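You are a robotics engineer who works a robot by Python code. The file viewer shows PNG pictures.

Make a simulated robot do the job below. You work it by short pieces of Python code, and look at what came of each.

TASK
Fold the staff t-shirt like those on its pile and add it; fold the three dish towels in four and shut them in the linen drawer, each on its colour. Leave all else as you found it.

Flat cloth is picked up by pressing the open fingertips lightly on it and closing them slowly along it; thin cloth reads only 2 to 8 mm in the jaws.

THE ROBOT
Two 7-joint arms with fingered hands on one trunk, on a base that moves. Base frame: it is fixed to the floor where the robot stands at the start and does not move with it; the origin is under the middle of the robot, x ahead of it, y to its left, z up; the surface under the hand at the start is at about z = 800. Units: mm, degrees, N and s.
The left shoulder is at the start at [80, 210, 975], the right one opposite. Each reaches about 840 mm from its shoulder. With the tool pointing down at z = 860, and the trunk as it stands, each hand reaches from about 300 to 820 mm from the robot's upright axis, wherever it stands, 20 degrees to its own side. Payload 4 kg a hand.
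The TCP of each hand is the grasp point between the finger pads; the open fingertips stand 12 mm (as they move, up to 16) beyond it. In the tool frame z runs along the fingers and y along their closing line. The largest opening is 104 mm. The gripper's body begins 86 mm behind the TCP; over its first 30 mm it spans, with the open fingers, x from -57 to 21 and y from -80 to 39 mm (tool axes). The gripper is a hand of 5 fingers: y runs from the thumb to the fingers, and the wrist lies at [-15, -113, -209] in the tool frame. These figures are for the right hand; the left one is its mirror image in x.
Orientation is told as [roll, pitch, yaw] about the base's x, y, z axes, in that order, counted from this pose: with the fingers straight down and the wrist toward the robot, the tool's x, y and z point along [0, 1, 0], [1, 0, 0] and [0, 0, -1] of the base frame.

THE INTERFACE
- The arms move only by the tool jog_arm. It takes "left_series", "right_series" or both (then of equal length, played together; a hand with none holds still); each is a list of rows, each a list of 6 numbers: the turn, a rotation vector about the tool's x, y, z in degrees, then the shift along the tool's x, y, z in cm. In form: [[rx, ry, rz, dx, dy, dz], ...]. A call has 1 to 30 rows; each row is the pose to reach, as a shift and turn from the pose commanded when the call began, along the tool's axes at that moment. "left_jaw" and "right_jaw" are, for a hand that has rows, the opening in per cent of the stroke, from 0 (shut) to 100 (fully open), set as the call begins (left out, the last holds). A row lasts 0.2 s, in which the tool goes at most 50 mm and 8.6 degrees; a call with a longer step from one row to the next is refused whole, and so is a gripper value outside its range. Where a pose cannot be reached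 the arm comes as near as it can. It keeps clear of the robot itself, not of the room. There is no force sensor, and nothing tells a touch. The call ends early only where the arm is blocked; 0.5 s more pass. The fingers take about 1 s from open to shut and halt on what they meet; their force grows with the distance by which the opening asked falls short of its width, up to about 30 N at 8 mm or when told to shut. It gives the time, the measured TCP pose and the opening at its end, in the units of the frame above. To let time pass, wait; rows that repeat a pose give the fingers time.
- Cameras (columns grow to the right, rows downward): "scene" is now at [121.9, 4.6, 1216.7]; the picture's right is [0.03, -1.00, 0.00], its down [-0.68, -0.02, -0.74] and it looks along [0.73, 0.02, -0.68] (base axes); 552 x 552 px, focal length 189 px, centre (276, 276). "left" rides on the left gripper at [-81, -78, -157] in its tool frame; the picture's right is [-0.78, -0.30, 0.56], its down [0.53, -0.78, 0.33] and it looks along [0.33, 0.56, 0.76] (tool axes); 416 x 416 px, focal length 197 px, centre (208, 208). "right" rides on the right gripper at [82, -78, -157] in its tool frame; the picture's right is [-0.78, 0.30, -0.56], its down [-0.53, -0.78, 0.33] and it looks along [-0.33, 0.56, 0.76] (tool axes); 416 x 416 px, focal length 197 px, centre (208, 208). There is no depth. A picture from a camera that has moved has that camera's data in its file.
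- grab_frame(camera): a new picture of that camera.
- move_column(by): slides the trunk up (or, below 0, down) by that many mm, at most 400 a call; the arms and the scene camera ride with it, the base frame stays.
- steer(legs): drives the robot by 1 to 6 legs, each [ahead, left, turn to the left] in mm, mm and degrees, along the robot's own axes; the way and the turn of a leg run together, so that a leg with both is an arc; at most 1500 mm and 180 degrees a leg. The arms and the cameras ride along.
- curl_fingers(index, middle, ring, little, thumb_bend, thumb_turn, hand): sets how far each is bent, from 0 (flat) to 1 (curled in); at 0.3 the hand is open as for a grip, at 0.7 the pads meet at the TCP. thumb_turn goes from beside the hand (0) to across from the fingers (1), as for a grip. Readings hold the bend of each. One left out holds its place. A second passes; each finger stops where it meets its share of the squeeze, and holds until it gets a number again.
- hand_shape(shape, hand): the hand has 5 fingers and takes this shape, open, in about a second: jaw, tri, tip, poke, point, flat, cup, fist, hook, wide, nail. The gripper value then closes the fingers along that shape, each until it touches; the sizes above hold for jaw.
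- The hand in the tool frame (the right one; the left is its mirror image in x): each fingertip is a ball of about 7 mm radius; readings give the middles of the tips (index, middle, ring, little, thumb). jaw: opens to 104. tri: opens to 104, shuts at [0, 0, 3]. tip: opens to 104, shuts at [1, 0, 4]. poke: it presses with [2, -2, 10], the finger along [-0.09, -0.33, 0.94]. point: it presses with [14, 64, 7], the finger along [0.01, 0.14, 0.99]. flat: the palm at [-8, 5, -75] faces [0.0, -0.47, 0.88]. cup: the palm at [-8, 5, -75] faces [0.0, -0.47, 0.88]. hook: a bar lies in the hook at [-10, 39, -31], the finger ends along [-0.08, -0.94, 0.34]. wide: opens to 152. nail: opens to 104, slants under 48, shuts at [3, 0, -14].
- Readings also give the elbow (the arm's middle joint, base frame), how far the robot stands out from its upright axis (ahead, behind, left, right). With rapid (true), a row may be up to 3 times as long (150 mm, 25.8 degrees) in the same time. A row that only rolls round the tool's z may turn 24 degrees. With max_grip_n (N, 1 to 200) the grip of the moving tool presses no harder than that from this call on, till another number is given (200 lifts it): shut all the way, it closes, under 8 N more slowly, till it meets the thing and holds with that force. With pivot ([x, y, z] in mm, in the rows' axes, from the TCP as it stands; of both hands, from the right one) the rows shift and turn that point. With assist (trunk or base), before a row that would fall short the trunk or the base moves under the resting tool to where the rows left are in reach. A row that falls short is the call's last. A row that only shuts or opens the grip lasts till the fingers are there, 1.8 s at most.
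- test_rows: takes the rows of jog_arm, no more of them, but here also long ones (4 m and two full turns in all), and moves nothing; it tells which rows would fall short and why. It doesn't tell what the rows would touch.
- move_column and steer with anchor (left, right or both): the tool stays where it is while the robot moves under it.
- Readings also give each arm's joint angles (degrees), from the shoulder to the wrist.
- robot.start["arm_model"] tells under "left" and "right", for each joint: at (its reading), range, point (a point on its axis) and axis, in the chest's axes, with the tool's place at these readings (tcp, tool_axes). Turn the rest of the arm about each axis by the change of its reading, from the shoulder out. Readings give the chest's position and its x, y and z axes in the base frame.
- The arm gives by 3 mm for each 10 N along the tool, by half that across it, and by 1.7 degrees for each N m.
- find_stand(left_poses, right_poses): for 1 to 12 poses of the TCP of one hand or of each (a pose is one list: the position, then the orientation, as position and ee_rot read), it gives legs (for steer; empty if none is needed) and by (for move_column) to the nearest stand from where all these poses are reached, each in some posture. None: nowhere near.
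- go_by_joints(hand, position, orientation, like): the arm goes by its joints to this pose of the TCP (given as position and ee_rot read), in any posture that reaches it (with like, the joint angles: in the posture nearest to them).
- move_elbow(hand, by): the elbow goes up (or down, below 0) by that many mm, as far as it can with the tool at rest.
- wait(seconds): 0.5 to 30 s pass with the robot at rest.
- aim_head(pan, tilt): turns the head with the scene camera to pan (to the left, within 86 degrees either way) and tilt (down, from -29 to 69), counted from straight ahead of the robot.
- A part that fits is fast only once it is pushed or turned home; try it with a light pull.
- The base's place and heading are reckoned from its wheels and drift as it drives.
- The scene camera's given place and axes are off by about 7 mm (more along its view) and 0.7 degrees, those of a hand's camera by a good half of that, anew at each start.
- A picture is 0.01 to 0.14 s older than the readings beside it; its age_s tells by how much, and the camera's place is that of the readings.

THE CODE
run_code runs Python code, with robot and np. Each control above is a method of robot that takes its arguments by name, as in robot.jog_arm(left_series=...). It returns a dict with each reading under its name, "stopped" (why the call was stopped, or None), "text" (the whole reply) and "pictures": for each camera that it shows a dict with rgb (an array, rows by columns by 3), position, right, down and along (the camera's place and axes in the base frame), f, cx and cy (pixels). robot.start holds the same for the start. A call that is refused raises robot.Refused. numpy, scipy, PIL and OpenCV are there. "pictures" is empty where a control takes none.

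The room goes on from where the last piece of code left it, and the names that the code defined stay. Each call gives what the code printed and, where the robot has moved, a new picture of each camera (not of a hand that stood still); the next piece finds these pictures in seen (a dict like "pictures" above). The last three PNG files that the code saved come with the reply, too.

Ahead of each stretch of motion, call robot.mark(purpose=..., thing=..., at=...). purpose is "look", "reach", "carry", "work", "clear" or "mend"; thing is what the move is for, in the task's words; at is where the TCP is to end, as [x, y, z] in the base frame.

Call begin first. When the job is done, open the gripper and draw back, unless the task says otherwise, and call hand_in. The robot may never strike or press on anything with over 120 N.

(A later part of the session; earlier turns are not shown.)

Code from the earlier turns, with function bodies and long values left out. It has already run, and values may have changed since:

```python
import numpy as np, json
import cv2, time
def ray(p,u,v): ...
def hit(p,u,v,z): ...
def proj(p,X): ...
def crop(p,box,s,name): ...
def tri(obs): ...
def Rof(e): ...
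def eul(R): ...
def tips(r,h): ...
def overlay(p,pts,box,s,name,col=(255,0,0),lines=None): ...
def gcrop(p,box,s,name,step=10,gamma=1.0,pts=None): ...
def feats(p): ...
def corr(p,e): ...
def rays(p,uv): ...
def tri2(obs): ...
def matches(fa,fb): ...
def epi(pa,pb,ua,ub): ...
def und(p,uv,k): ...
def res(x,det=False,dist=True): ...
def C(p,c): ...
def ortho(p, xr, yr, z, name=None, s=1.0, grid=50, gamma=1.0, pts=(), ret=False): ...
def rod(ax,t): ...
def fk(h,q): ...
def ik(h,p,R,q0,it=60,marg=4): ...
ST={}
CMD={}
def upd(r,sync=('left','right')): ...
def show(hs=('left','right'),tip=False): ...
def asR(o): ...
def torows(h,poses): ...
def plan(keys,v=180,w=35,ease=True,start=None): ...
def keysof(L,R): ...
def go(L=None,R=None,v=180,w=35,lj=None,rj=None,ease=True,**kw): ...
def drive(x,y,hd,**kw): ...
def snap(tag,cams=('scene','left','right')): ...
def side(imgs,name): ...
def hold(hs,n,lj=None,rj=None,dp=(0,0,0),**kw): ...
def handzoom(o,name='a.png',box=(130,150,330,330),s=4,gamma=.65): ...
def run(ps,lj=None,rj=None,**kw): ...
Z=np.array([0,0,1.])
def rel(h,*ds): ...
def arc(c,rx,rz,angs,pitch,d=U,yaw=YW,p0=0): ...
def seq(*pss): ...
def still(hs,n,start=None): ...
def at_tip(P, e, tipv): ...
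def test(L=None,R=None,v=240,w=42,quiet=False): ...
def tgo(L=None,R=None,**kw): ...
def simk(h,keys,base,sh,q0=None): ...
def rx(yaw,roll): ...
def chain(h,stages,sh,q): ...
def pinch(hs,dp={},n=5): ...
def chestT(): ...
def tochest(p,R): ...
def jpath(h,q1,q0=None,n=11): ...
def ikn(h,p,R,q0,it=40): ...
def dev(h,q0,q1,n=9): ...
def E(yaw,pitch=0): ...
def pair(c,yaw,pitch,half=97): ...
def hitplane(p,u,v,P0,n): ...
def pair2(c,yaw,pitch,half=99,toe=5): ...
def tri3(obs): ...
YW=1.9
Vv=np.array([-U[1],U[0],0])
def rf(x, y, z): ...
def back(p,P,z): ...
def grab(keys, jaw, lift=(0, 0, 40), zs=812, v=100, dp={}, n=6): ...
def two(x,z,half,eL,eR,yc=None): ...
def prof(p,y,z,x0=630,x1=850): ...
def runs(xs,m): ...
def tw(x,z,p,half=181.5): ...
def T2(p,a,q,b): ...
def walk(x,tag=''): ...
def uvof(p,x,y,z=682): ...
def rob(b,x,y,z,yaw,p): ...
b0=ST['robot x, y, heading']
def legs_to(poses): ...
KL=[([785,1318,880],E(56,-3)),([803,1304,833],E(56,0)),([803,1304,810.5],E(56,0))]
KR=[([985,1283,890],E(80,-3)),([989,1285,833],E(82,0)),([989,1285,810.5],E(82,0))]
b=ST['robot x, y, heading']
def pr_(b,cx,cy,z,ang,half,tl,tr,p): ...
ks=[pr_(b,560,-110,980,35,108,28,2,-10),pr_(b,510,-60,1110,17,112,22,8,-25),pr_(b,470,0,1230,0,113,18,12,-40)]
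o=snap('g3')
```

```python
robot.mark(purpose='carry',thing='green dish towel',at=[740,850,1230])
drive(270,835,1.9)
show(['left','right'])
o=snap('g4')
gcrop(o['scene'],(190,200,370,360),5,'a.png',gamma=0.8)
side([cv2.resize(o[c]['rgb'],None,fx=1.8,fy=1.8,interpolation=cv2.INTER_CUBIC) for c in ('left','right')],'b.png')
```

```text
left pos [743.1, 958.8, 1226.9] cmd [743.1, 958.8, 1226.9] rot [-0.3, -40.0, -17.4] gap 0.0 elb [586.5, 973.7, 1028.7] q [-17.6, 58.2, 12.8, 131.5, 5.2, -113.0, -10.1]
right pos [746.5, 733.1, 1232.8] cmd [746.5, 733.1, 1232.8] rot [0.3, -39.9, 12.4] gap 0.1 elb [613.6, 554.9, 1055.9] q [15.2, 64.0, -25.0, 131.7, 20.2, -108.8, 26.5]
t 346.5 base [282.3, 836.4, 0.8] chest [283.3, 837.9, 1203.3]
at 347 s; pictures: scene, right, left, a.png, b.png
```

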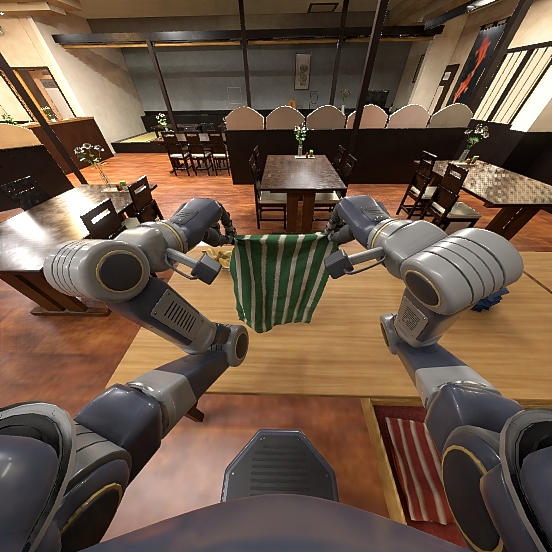

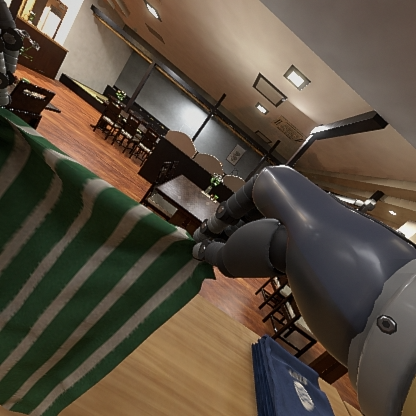

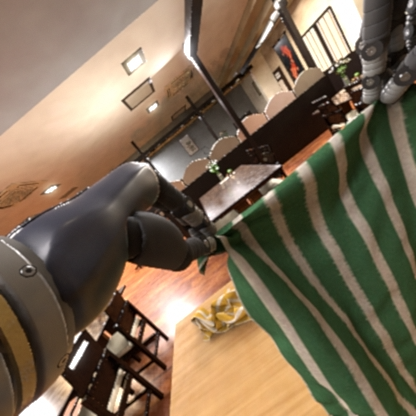

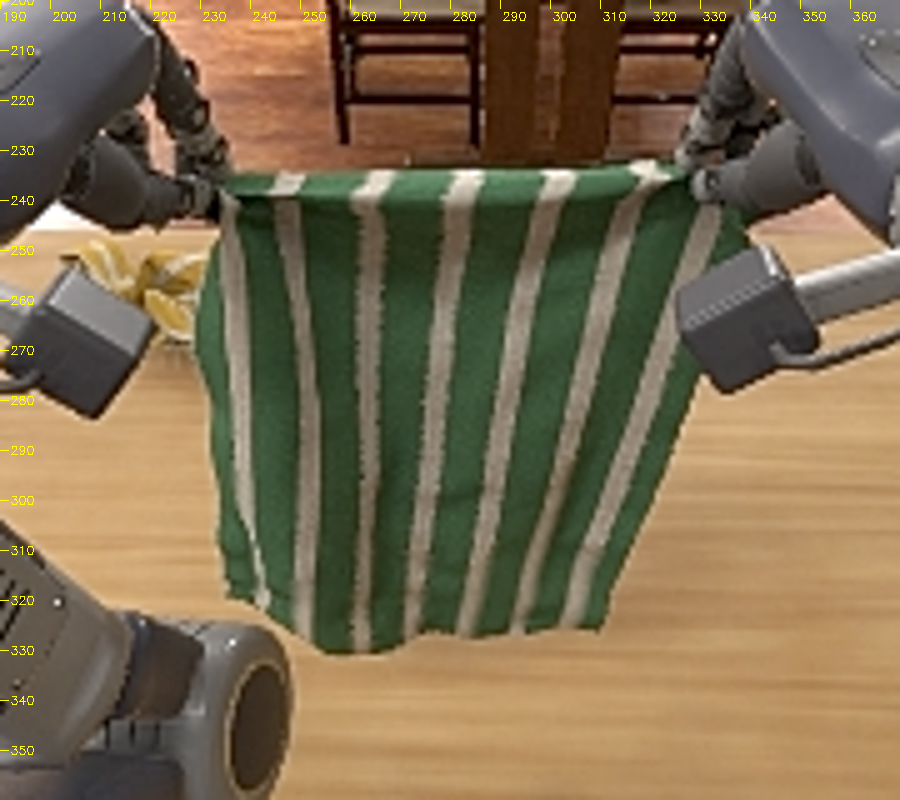

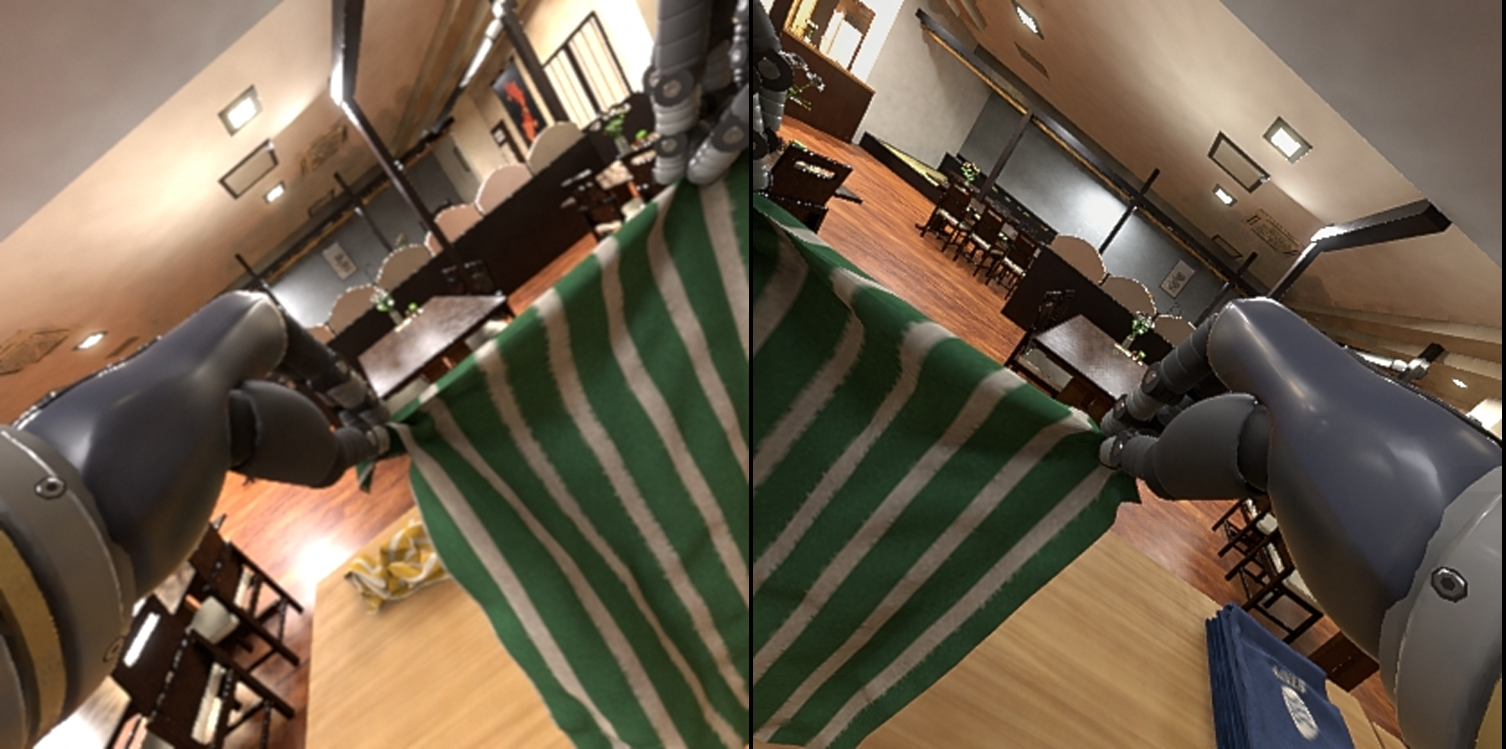

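```python
robot.mark(purpose='work',thing='green dish towel',at=[1095,945,826])
def pw(x,z,p,half=113,tl=18,tr=12,yc=828): 
    c=np.array([x,yc+(x-700)*np.tan(np.radians(YW)),z]); return (c+half*Vv,E(YW-tl,p)),(c-half*Vv,E(YW+tr,p))
ks=[pw(728,1200,-38),pw(740,1172,-36),pw(850,1085,-30),pw(970,965,-26),pw(1060,870,-26),pw(1092,828,-26)]
KL=[k[0] for k in ks];KR=[k[1] for k in ks]
if test(KL,KR):
    go(KL,KR,v=[90,80,150,160,140,70],w=30)
    show(['left','right'])
    o=snap('g5'); handzoom(o,'b.png')
    ortho(o['scene'],(650,1200),(600,1100),803,'a.png',s=1.6)
```

```text
14 rows: every row is in reach
left pos [1089.2, 952.0, 828.2] cmd [1088.3, 953.9, 828.0] rot [0.0, -26.2, -16.4] gap 0.0 elb [614.6, 1022.3, 1048.1] q [-4.6, 63.1, 14.7, 7.8, 45.2, -15.4, -64.7]
right pos [1097.5, 729.2, 828.1] cmd [1095.7, 728.1, 828.0] rot [0.1, -26.1, 13.8] gap 0.1 elb [621.3, 629.0, 1052.2] q [-1.5, 63.7, -27.5, 7.2, 72.7, -10.1, -49.7]
t 352.1 base [282.3, 836.4, 0.8] chest [284.6, 837.8, 1202.5]
at 352 s; pictures: scene, right, left, b.png, a.png
```

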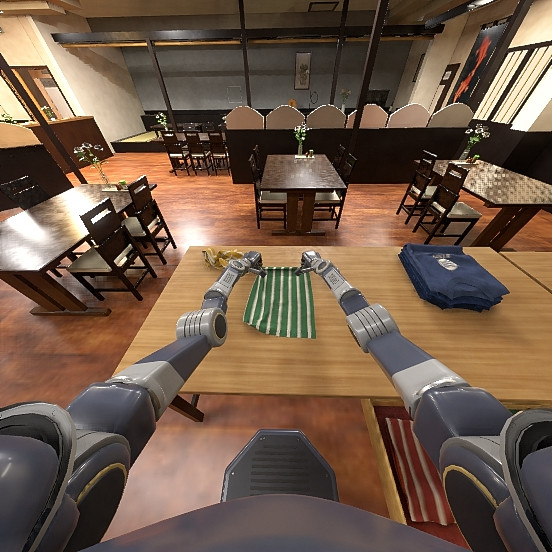

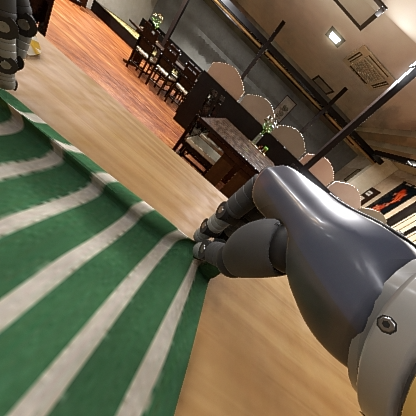

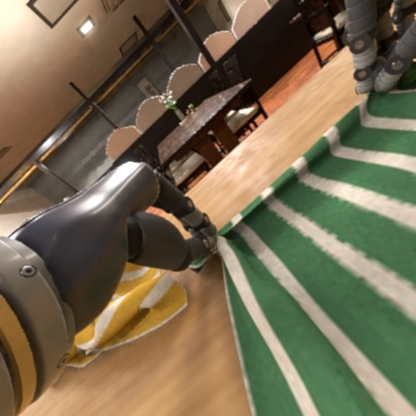

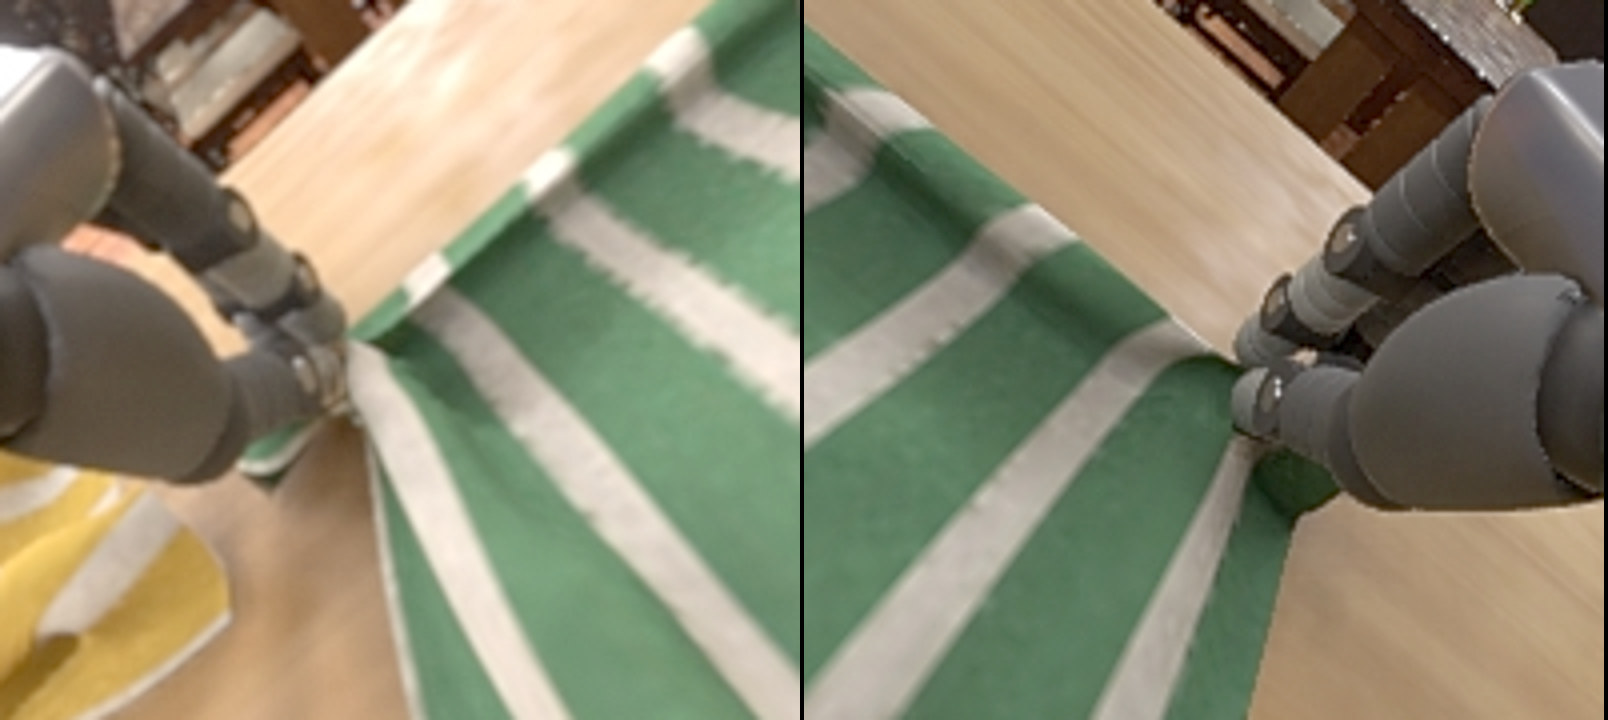

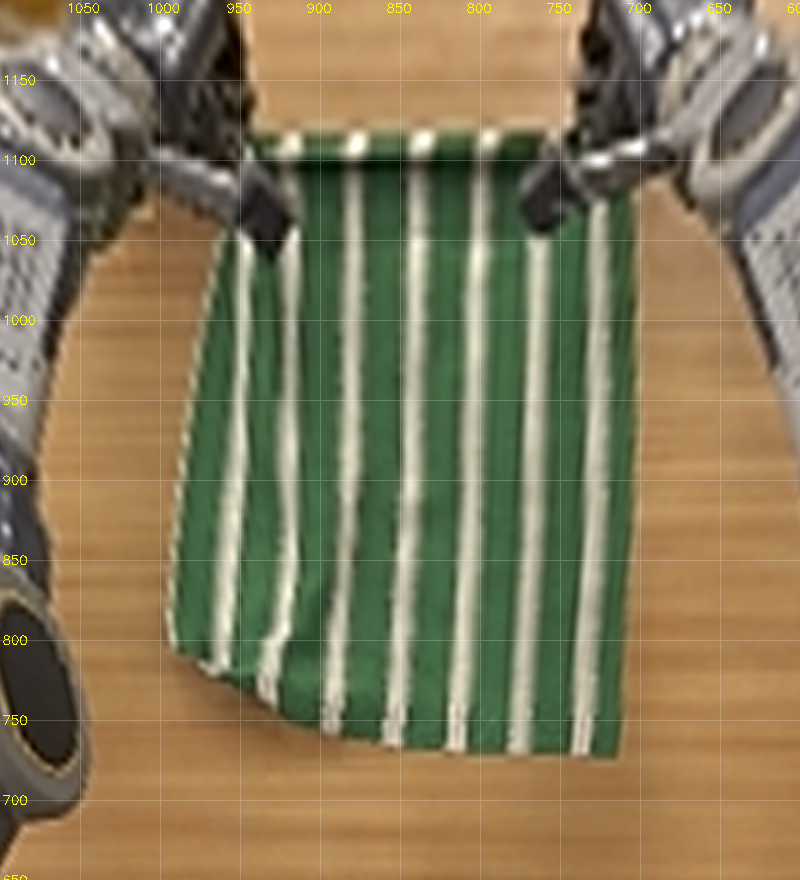

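```python
ks=[pw(1080,838,-26),pw(1062,832,-22),pw(1046,824,-15)]
go([k[0] for k in ks],[k[1] for k in ks],v=60,w=25)
robot.mark(purpose='clear',thing='green dish towel',at=[960,960,900])
hold(('left','right'),3,lj=55,rj=55,dp=(0,0,8))
ks=[pw(1040,870,-12,118,12,8),pw(970,905,-5,124,3,3)]
tgo([k[0] for k in ks],[k[1] for k in ks],v=[90,130],w=30)
show(['left','right'])
o=snap('g6')
side([ortho(o[c],(680,1180),(660,1040),803,s=1.4) for c in ('scene','left','right')],'a.png')
```

```text
left pos [966.2, 960.8, 906.8] cmd [965.9, 960.9, 905.0] rot [0.2, -5.2, -1.0] gap 56.9 elb [556.5, 1003.7, 985.5] q [-12.8, 47.0, 6.8, 63.6, -8.8, -68.0, 4.5]
right pos [973.1, 712.7, 908.0] cmd [974.1, 713.0, 905.0] rot [0.1, -5.2, 5.0] gap 56.4 elb [588.5, 540.4, 1031.7] q [19.0, 57.3, -52.7, 63.1, 26.0, -63.2, 25.6]
t 357.9 base [282.3, 836.4, 0.8] chest [284.2, 837.4, 1202.8]
at 358 s; pictures: scene, right, left, a.png
```

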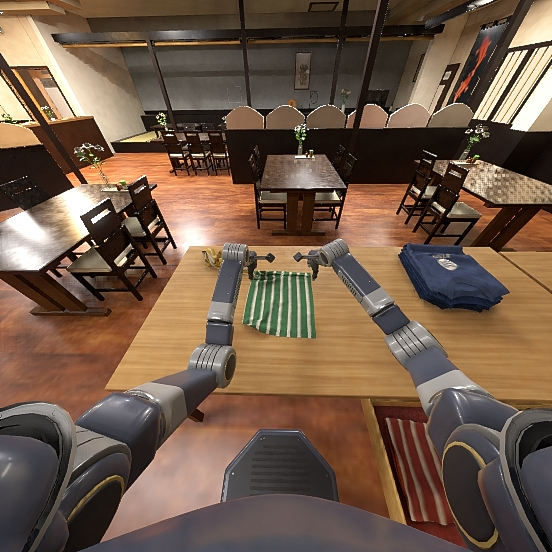

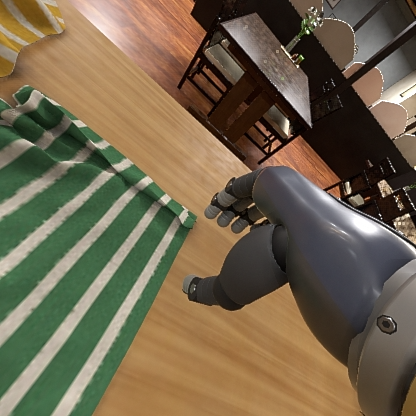

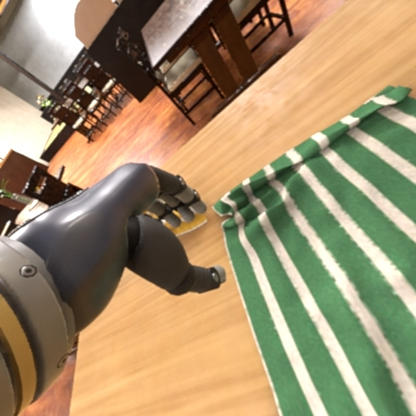

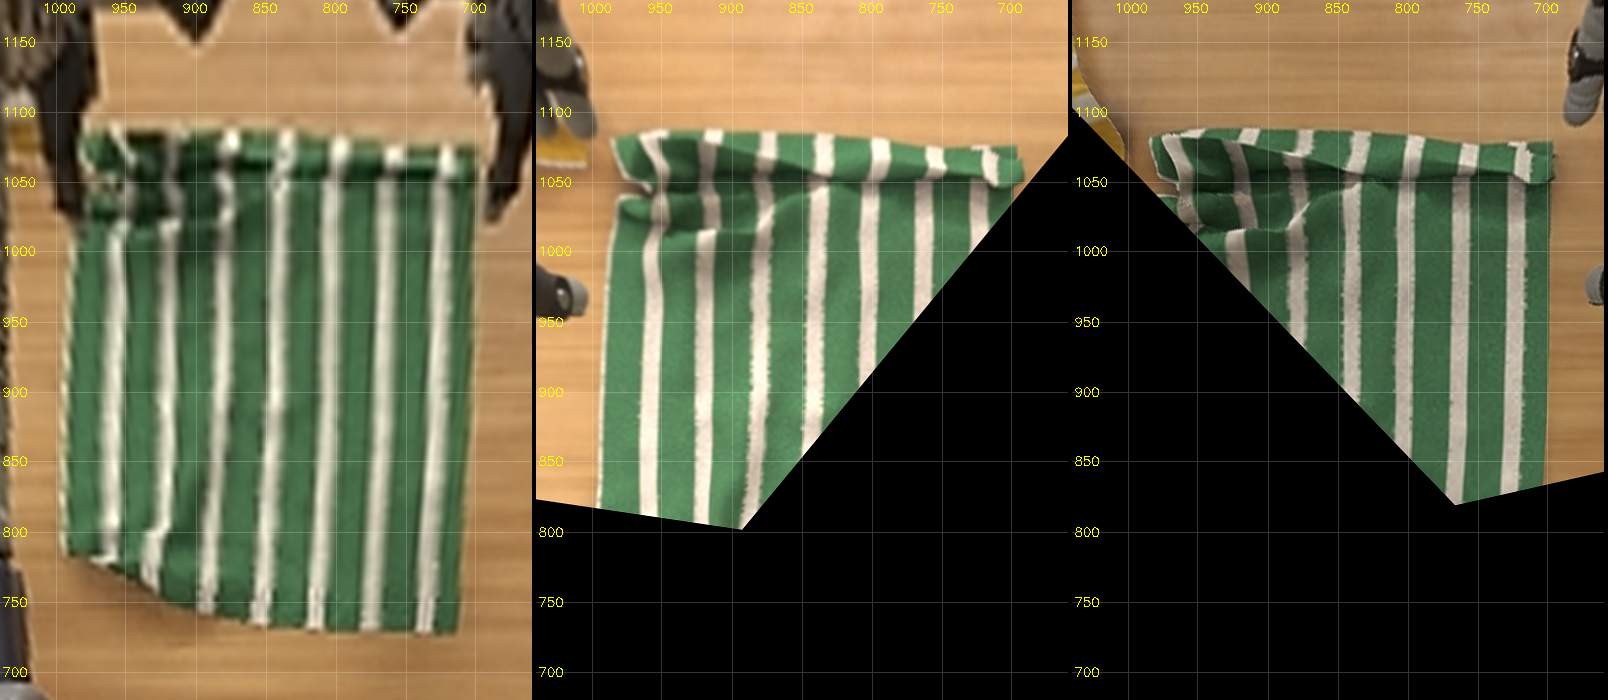

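```python
robot.mark(purpose='reach',thing='green dish towel',at=[944,963,811])
grab({'left':((944,963),E(-5,0)),'right':((933,729),E(0,0))},44,lift=(0,0,60),zs=810.5,v=110,n=6)
o=snap('g7'); handzoom(o,'b.png')
```

```text
left down [945.2, 962.8, 813.1]
right down [931.2, 727.8, 813.6]
left shut [945.2, 962.4, 813.6] [-6.1, 3.0, 4.3] [11.0, 1.8, 5.1] [0.0, -10.1, 5.7]
right shut [931.4, 727.4, 814.6] [5.3, 1.2, 3.5] [-11.3, 4.1, 5.3] [0.2, -12.2, 3.4]
left up [944.8, 961.2, 873.0] [-7.0, 4.3, 5.5] [12.9, 2.4, 3.7] [-0.1, -5.6, 2.8]
right up [931.1, 725.9, 871.9] [6.7, 3.8, 3.5] [-12.1, 0.9, 2.1] [-0.6, 2.5, -0.3]
at 364 s; pictures: scene, right, left, b.png
```

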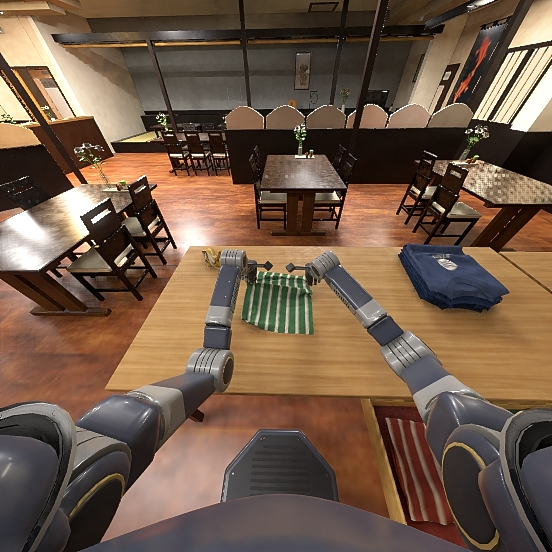

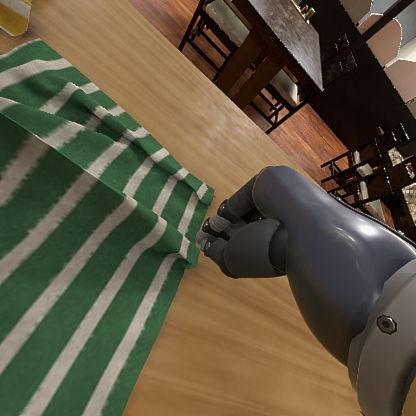

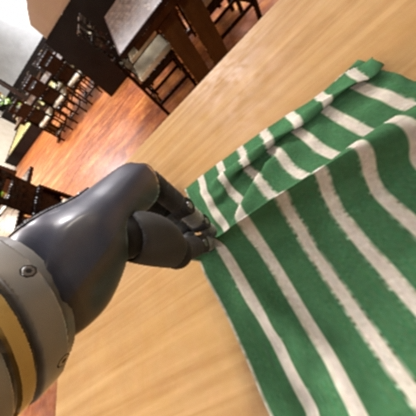

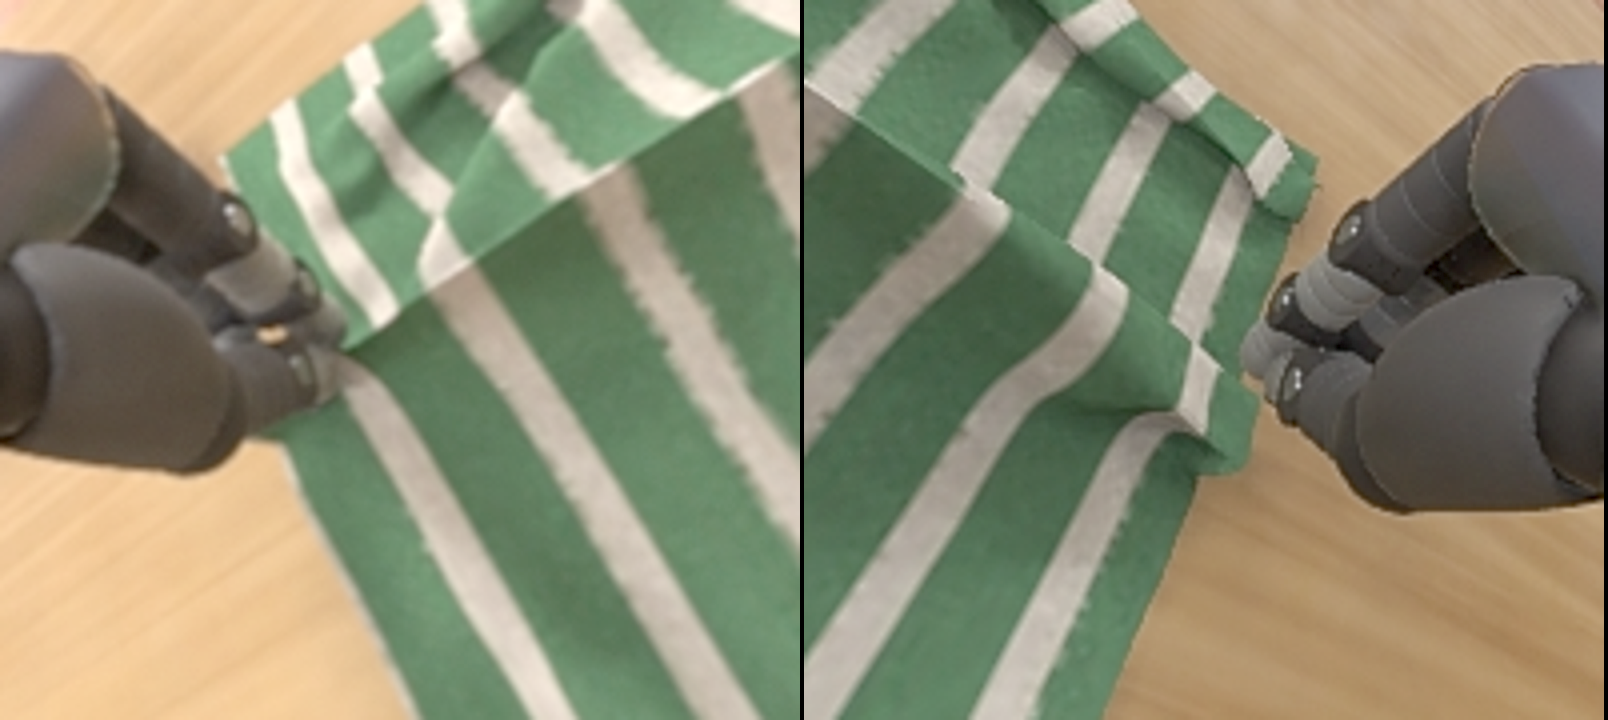

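```python
side([ortho(o[c],(720,1120),(670,1010),z,s=1.6) for c,z in (('scene',803),('right',803),('right',825))],'a.png')
print(o['right']['position'],o['left']['position'])
```

```text
[ 855.49823633  806.17531057 1026.52148407] [ 853.82844219  888.11250789 1030.41776807]
at 364 s; pictures: a.png
```

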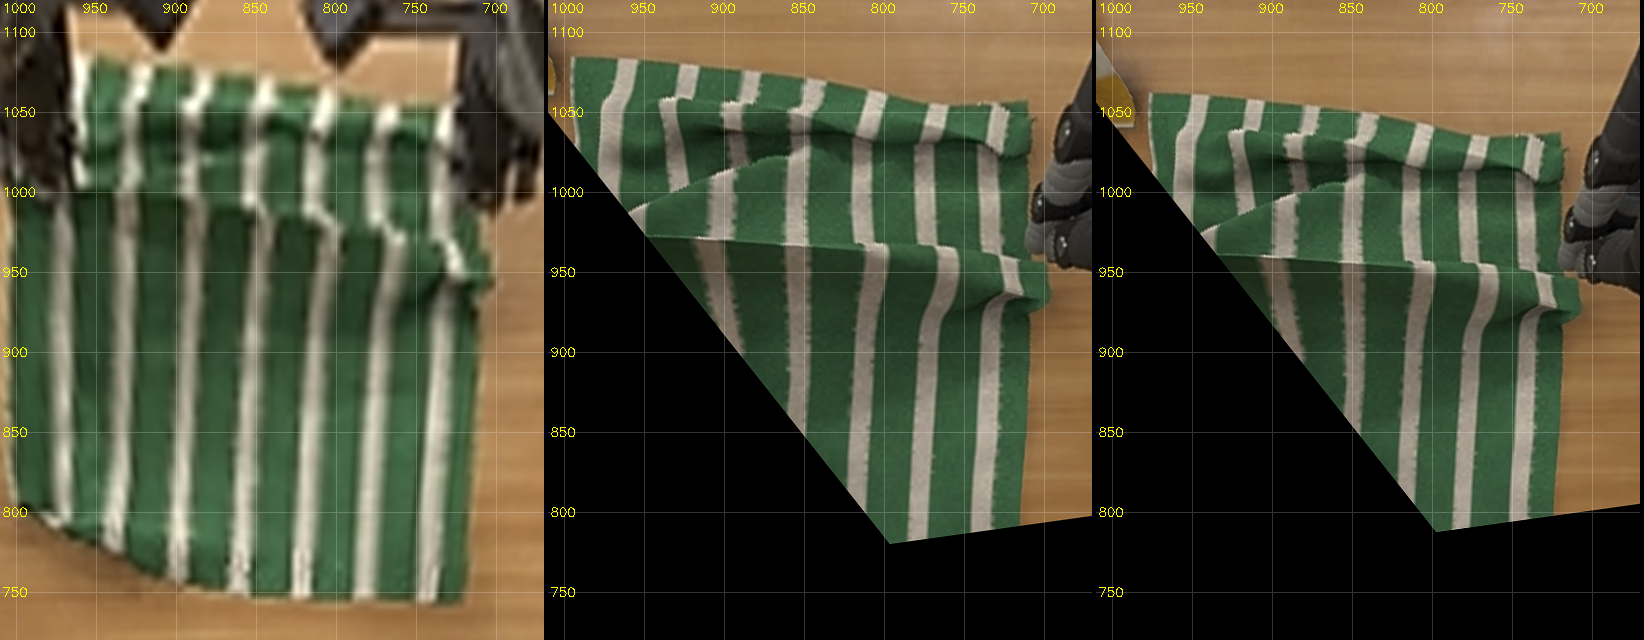

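```python
robot.mark(purpose='mend',thing='green dish towel',at=[936,738,812])
tgo(None,[([936,737,850],E(2,0)),([936,738,811.5],E(2,0))],v=[50,50],rj=42)
pinch(('right',),n=6)
go(None,rel('right',6*Z,(0,-3,58)),v=[25,110],rj=0,max_grip_n=30)
print(ST['right_fingertips'])
o=snap('g8'); handzoom(o,'b.png')
```

```text
[[7.5, 3.3, 3.7], [-12.2, 2.3, 4.1], [-26.3, 0.3, -0.6], [-42.1, 1.8, -12.0], [-1.1, -5.4, 3.3]]
at 369 s; pictures: scene, right, b.png
```

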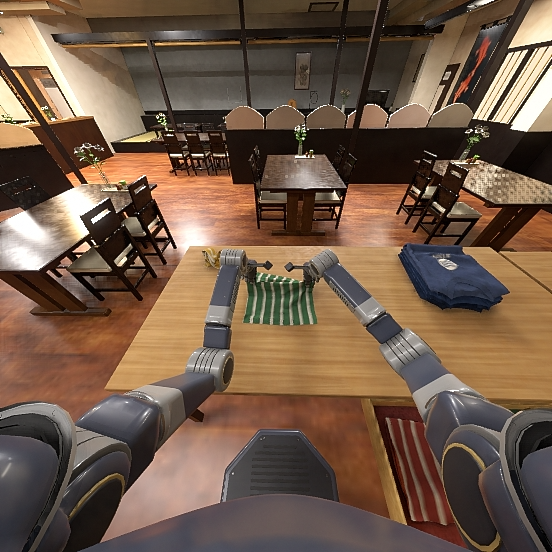

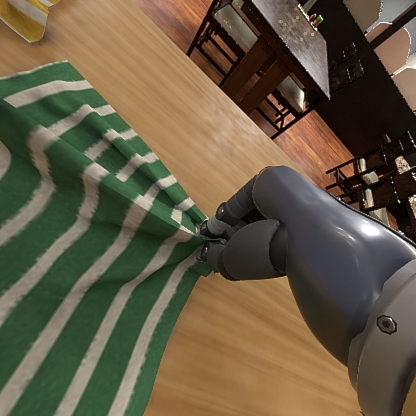

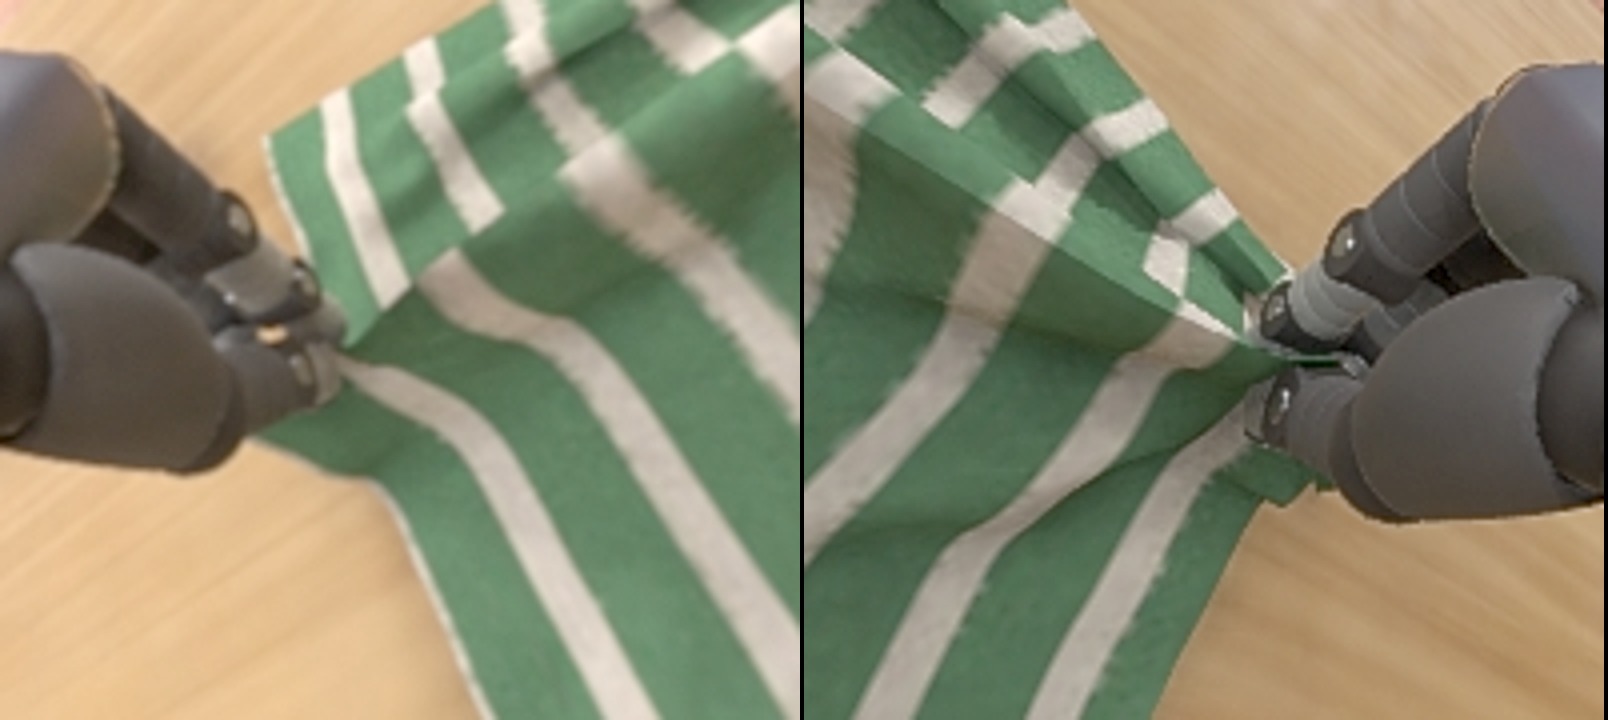

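```python
robot.mark(purpose='work',thing='green dish towel',at=[935,963,1035])
tgo([([940,964,950],E(-3,-8)),([935,965,1040],E(-2,-20))],[([938,731,942],E(3,-8)),([941,730,1030],E(5,-20))],v=130,w=30)
show(['left','right'])
o=snap('g9')
gcrop(o['scene'],(215,225,345,325),7,'a.png',gamma=0.8)
side([cv2.resize(o[c]['rgb'],None,fx=1.8,fy=1.8,interpolation=cv2.INTER_CUBIC) for c in ('left','right')],'b.png')
```

```text
left pos [934.0, 963.9, 1041.8] cmd [935.0, 965.0, 1040.0] rot [0.2, -20.0, -1.8] gap 0.1 elb [552.3, 1002.5, 978.8] q [-13.5, 45.6, 5.0, 88.7, -8.6, -76.9, 3.0]
right pos [938.5, 727.7, 1031.1] cmd [941.0, 730.0, 1030.0] rot [-0.2, -20.1, 5.1] gap 0.0 elb [580.9, 516.4, 1026.5] q [24.0, 57.1, -52.2, 88.1, 17.3, -71.7, 33.3]
t 371.3 base [282.3, 836.4, 0.8] chest [283.3, 836.8, 1202.5]
at 372 s; pictures: scene, right, left, a.png, b.png
```

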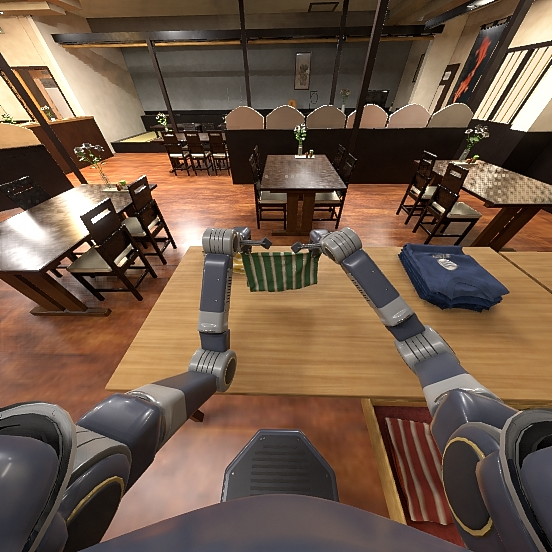

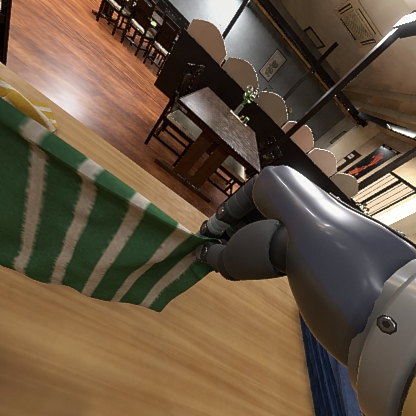

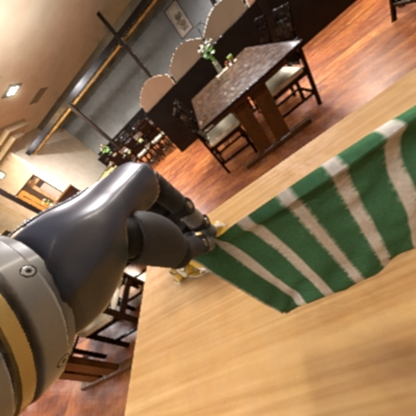

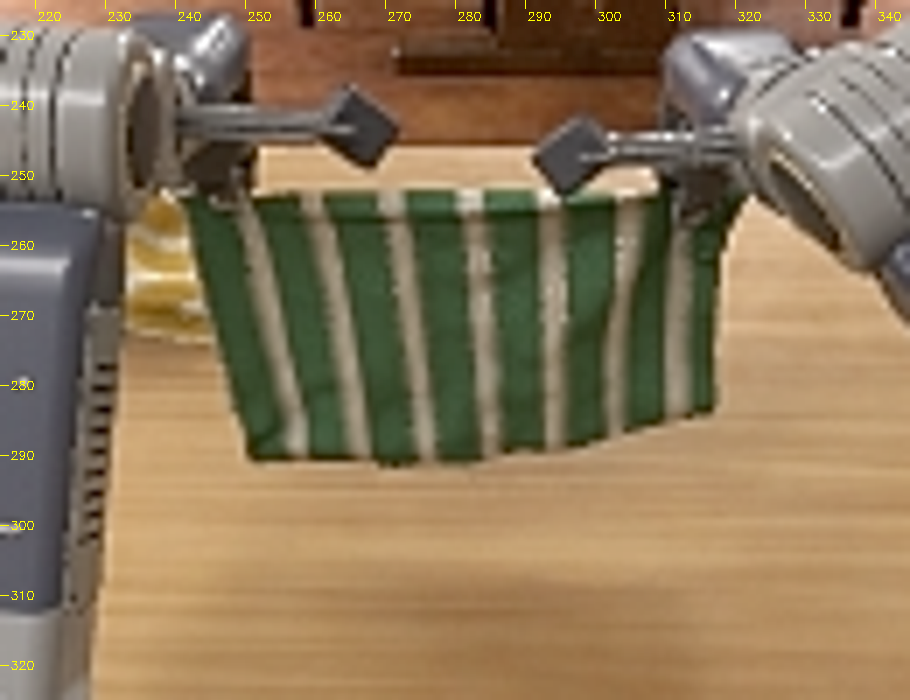

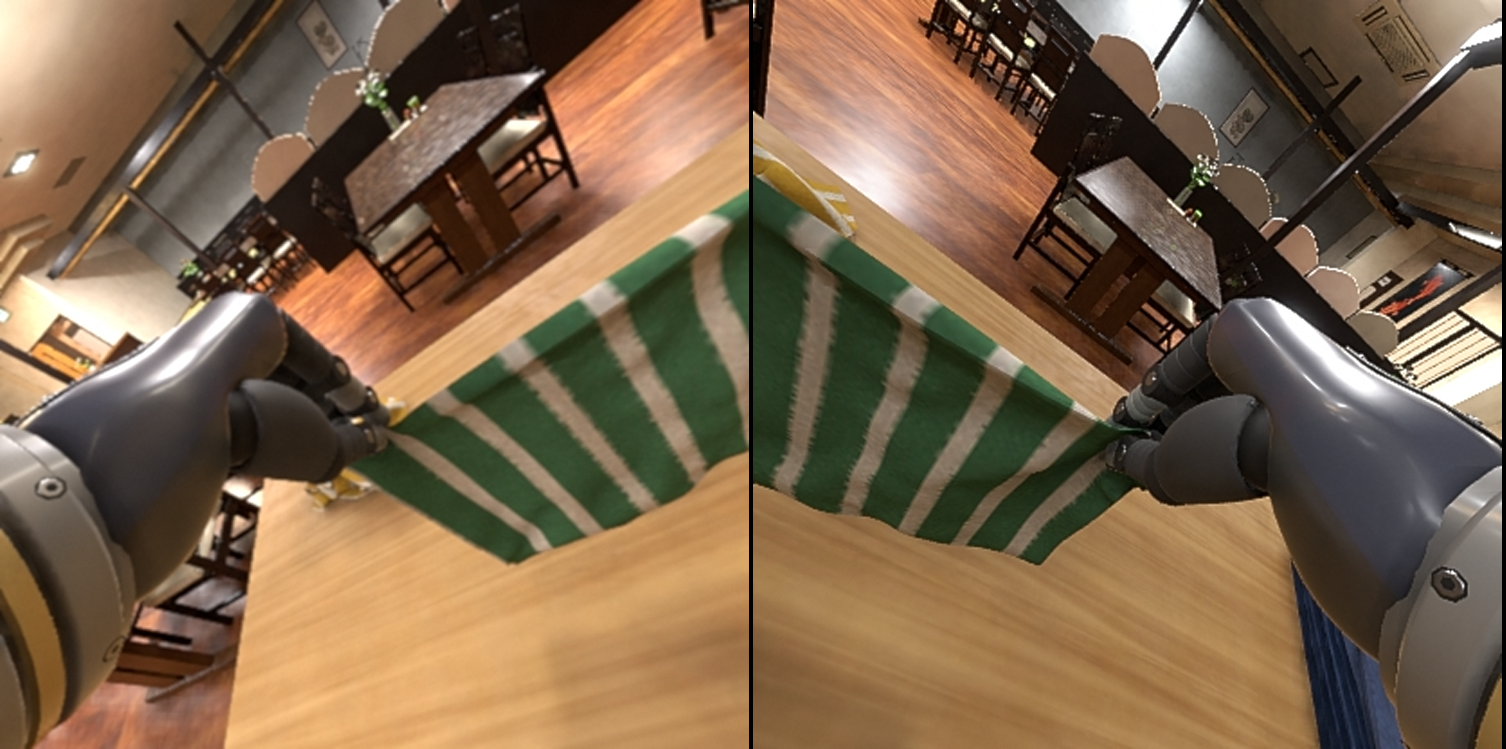

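```python
robot.mark(purpose='work',thing='green dish towel',at=[740,960,823])
def pv(x,z,p,dxr=0,dzr=0): return ([x,965-(935-x)*0.02,z],E(0,p)),([x+8+dxr,730-(935-x)*0.02,z+dzr],E(3,p))
ks=[pv(955,1010,-22,0,-14),pv(945,985,-24,0,-14),pv(850,908,-28,8,-8),pv(770,843,-30,12,-2),pv(738,823,-30,14,0)]
tgo([k[0] for k in ks],[k[1] for k in ks],v=[100,80,120,110,60],w=30)
show(['left','right'])
o=snap('g10'); handzoom(o,'b.png')
ortho(o['scene'],(650,1050),(620,1080),804,'a.png',s=2)
```

```text
left pos [739.3, 961.2, 825.5] cmd [738.0, 961.1, 823.0] rot [-0.2, -29.8, 0.2] gap 0.1 elb [255.7, 1084.2, 920.0] q [-19.3, -16.9, -2.9, 108.6, -39.5, -32.3, 43.0]
right pos [760.5, 724.0, 822.9] cmd [760.0, 726.1, 823.0] rot [0.0, -29.9, 2.9] gap 0.0 elb [255.8, 705.0, 930.3] q [41.7, -22.2, -43.6, 106.0, -9.2, -22.7, -6.4]
t 375.8 base [282.3, 836.4, 0.8] chest [279.2, 839.2, 1202.1]
at 376 s; pictures: scene, right, left, b.png, a.png
```

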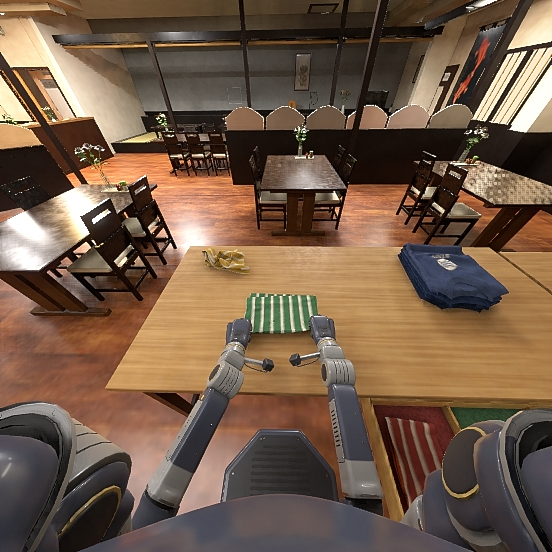

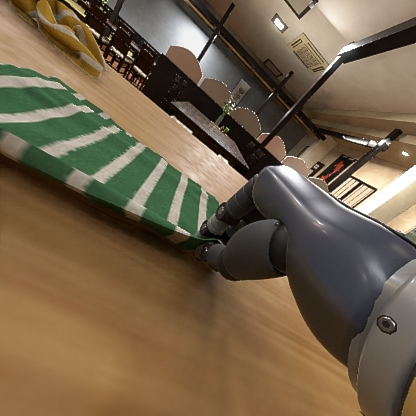

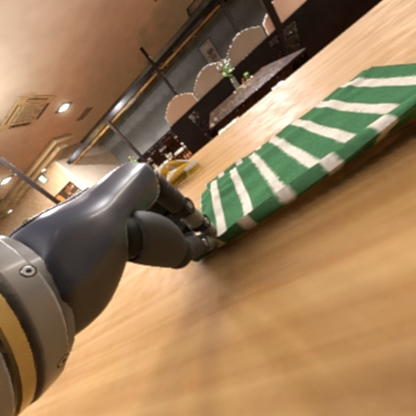

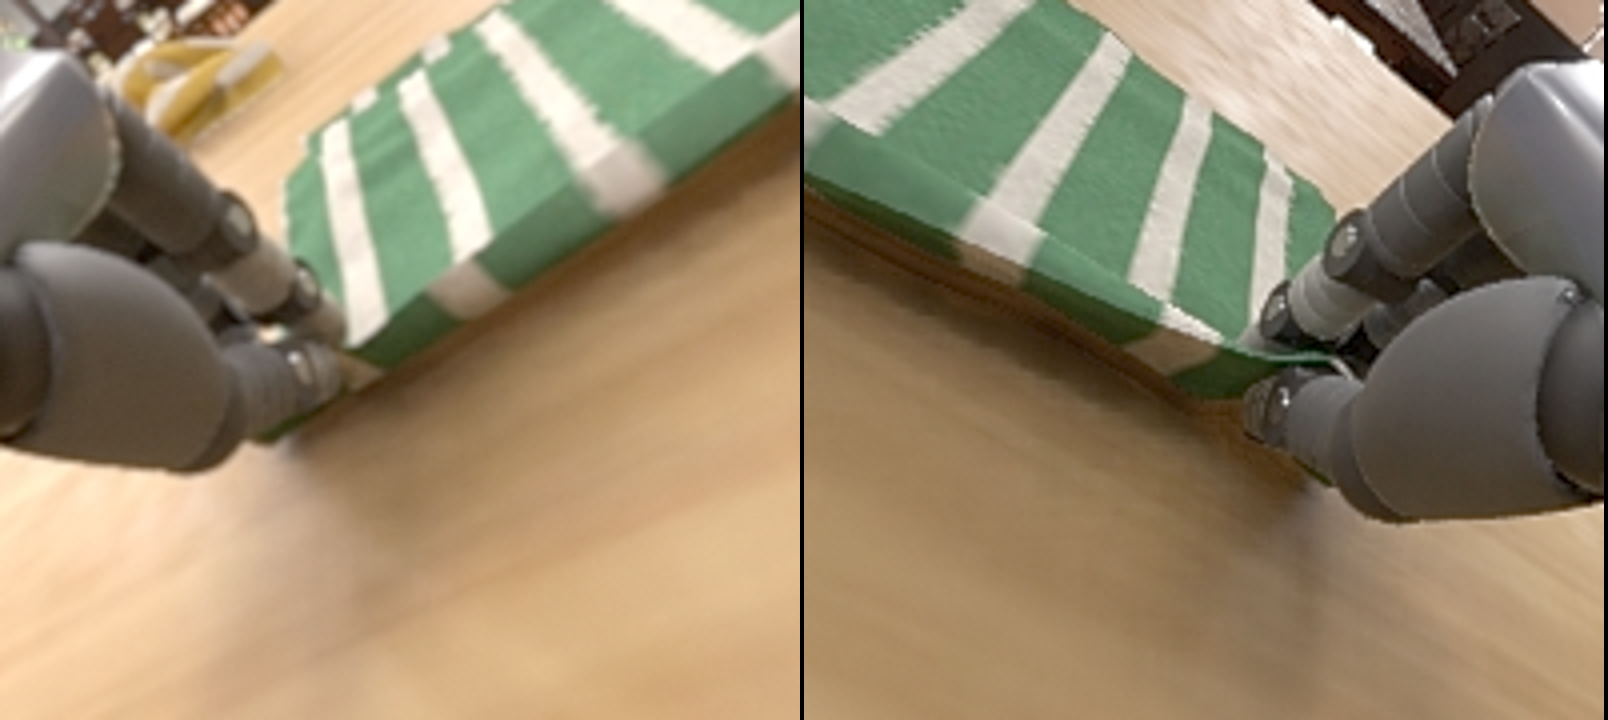

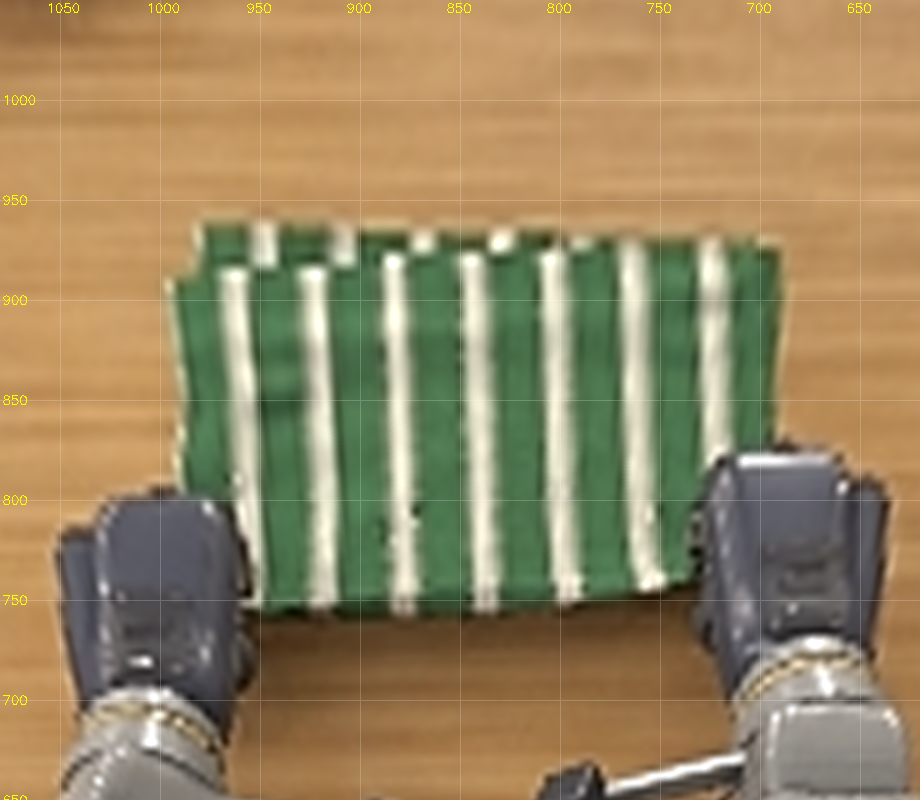

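```python
pl,pr=CMD['left'][0].copy(),CMD['right'][0].copy()
KL=[(pl+[-10,3,45],E(-5,-15)),([790,960,910],E(-45,-5)),([870,905,900],E(-80,0))]
KR=[(pr+[-12,-3,45],E(8,-15)),([745,745,910],E(48,-5)),([745,790,900],E(82,0))]
K2L=[([893,840,850],E(-89,0)),([893,840,811],E(-89,0)),([893,840,990],E(-89,0))];K2R=[([748,838,850],E(91,0)),([748,838,811],E(91,0)),([748,838,990],E(91,0))]
ok=test([(pl+[-3,0,9],E(0,-18))]+KL+K2L,[(pr+[-3,0,9],E(3,-18))]+KR+K2R)
if ok:
    robot.mark(purpose='clear',thing='green dish towel',at=[730,963,870])
    go([(pl+[-3,0,9],E(0,-18))],[(pr+[-3,0,9],E(3,-18))],v=20,w=20,lj=50,rj=50)
    robot.mark(purpose='reach',thing='green dish towel',at=[870,905,900])
    go(KL,KR,v=160,w=55)
    show(['left','right'])
    o=snap('g11')
    side([ortho(o[c],(680,980),(660,1020),805,s=1.5) for c in ('scene','left','right')],'a.png')
```

```text
38 rows: every row is in reach
left pos [869.6, 904.5, 904.6] cmd [870.0, 905.0, 900.0] rot [-0.1, -0.1, -80.1] gap 51.7 elb [583.7, 1023.6, 1006.6] q [-6.7, 53.0, 5.8, 54.9, 31.9, -97.6, -70.8]
right pos [744.3, 788.0, 900.5] cmd [745.0, 790.0, 900.0] rot [0.1, -0.1, 82.1] gap 52.7 elb [524.2, 513.5, 973.3] q [31.3, 43.3, -55.8, 91.1, 65.0, -87.1, -43.3]
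t 380.4 base [282.3, 836.4, 0.8] chest [283.9, 838.0, 1202.0]
at 380 s; pictures: scene, right, left, a.png
```

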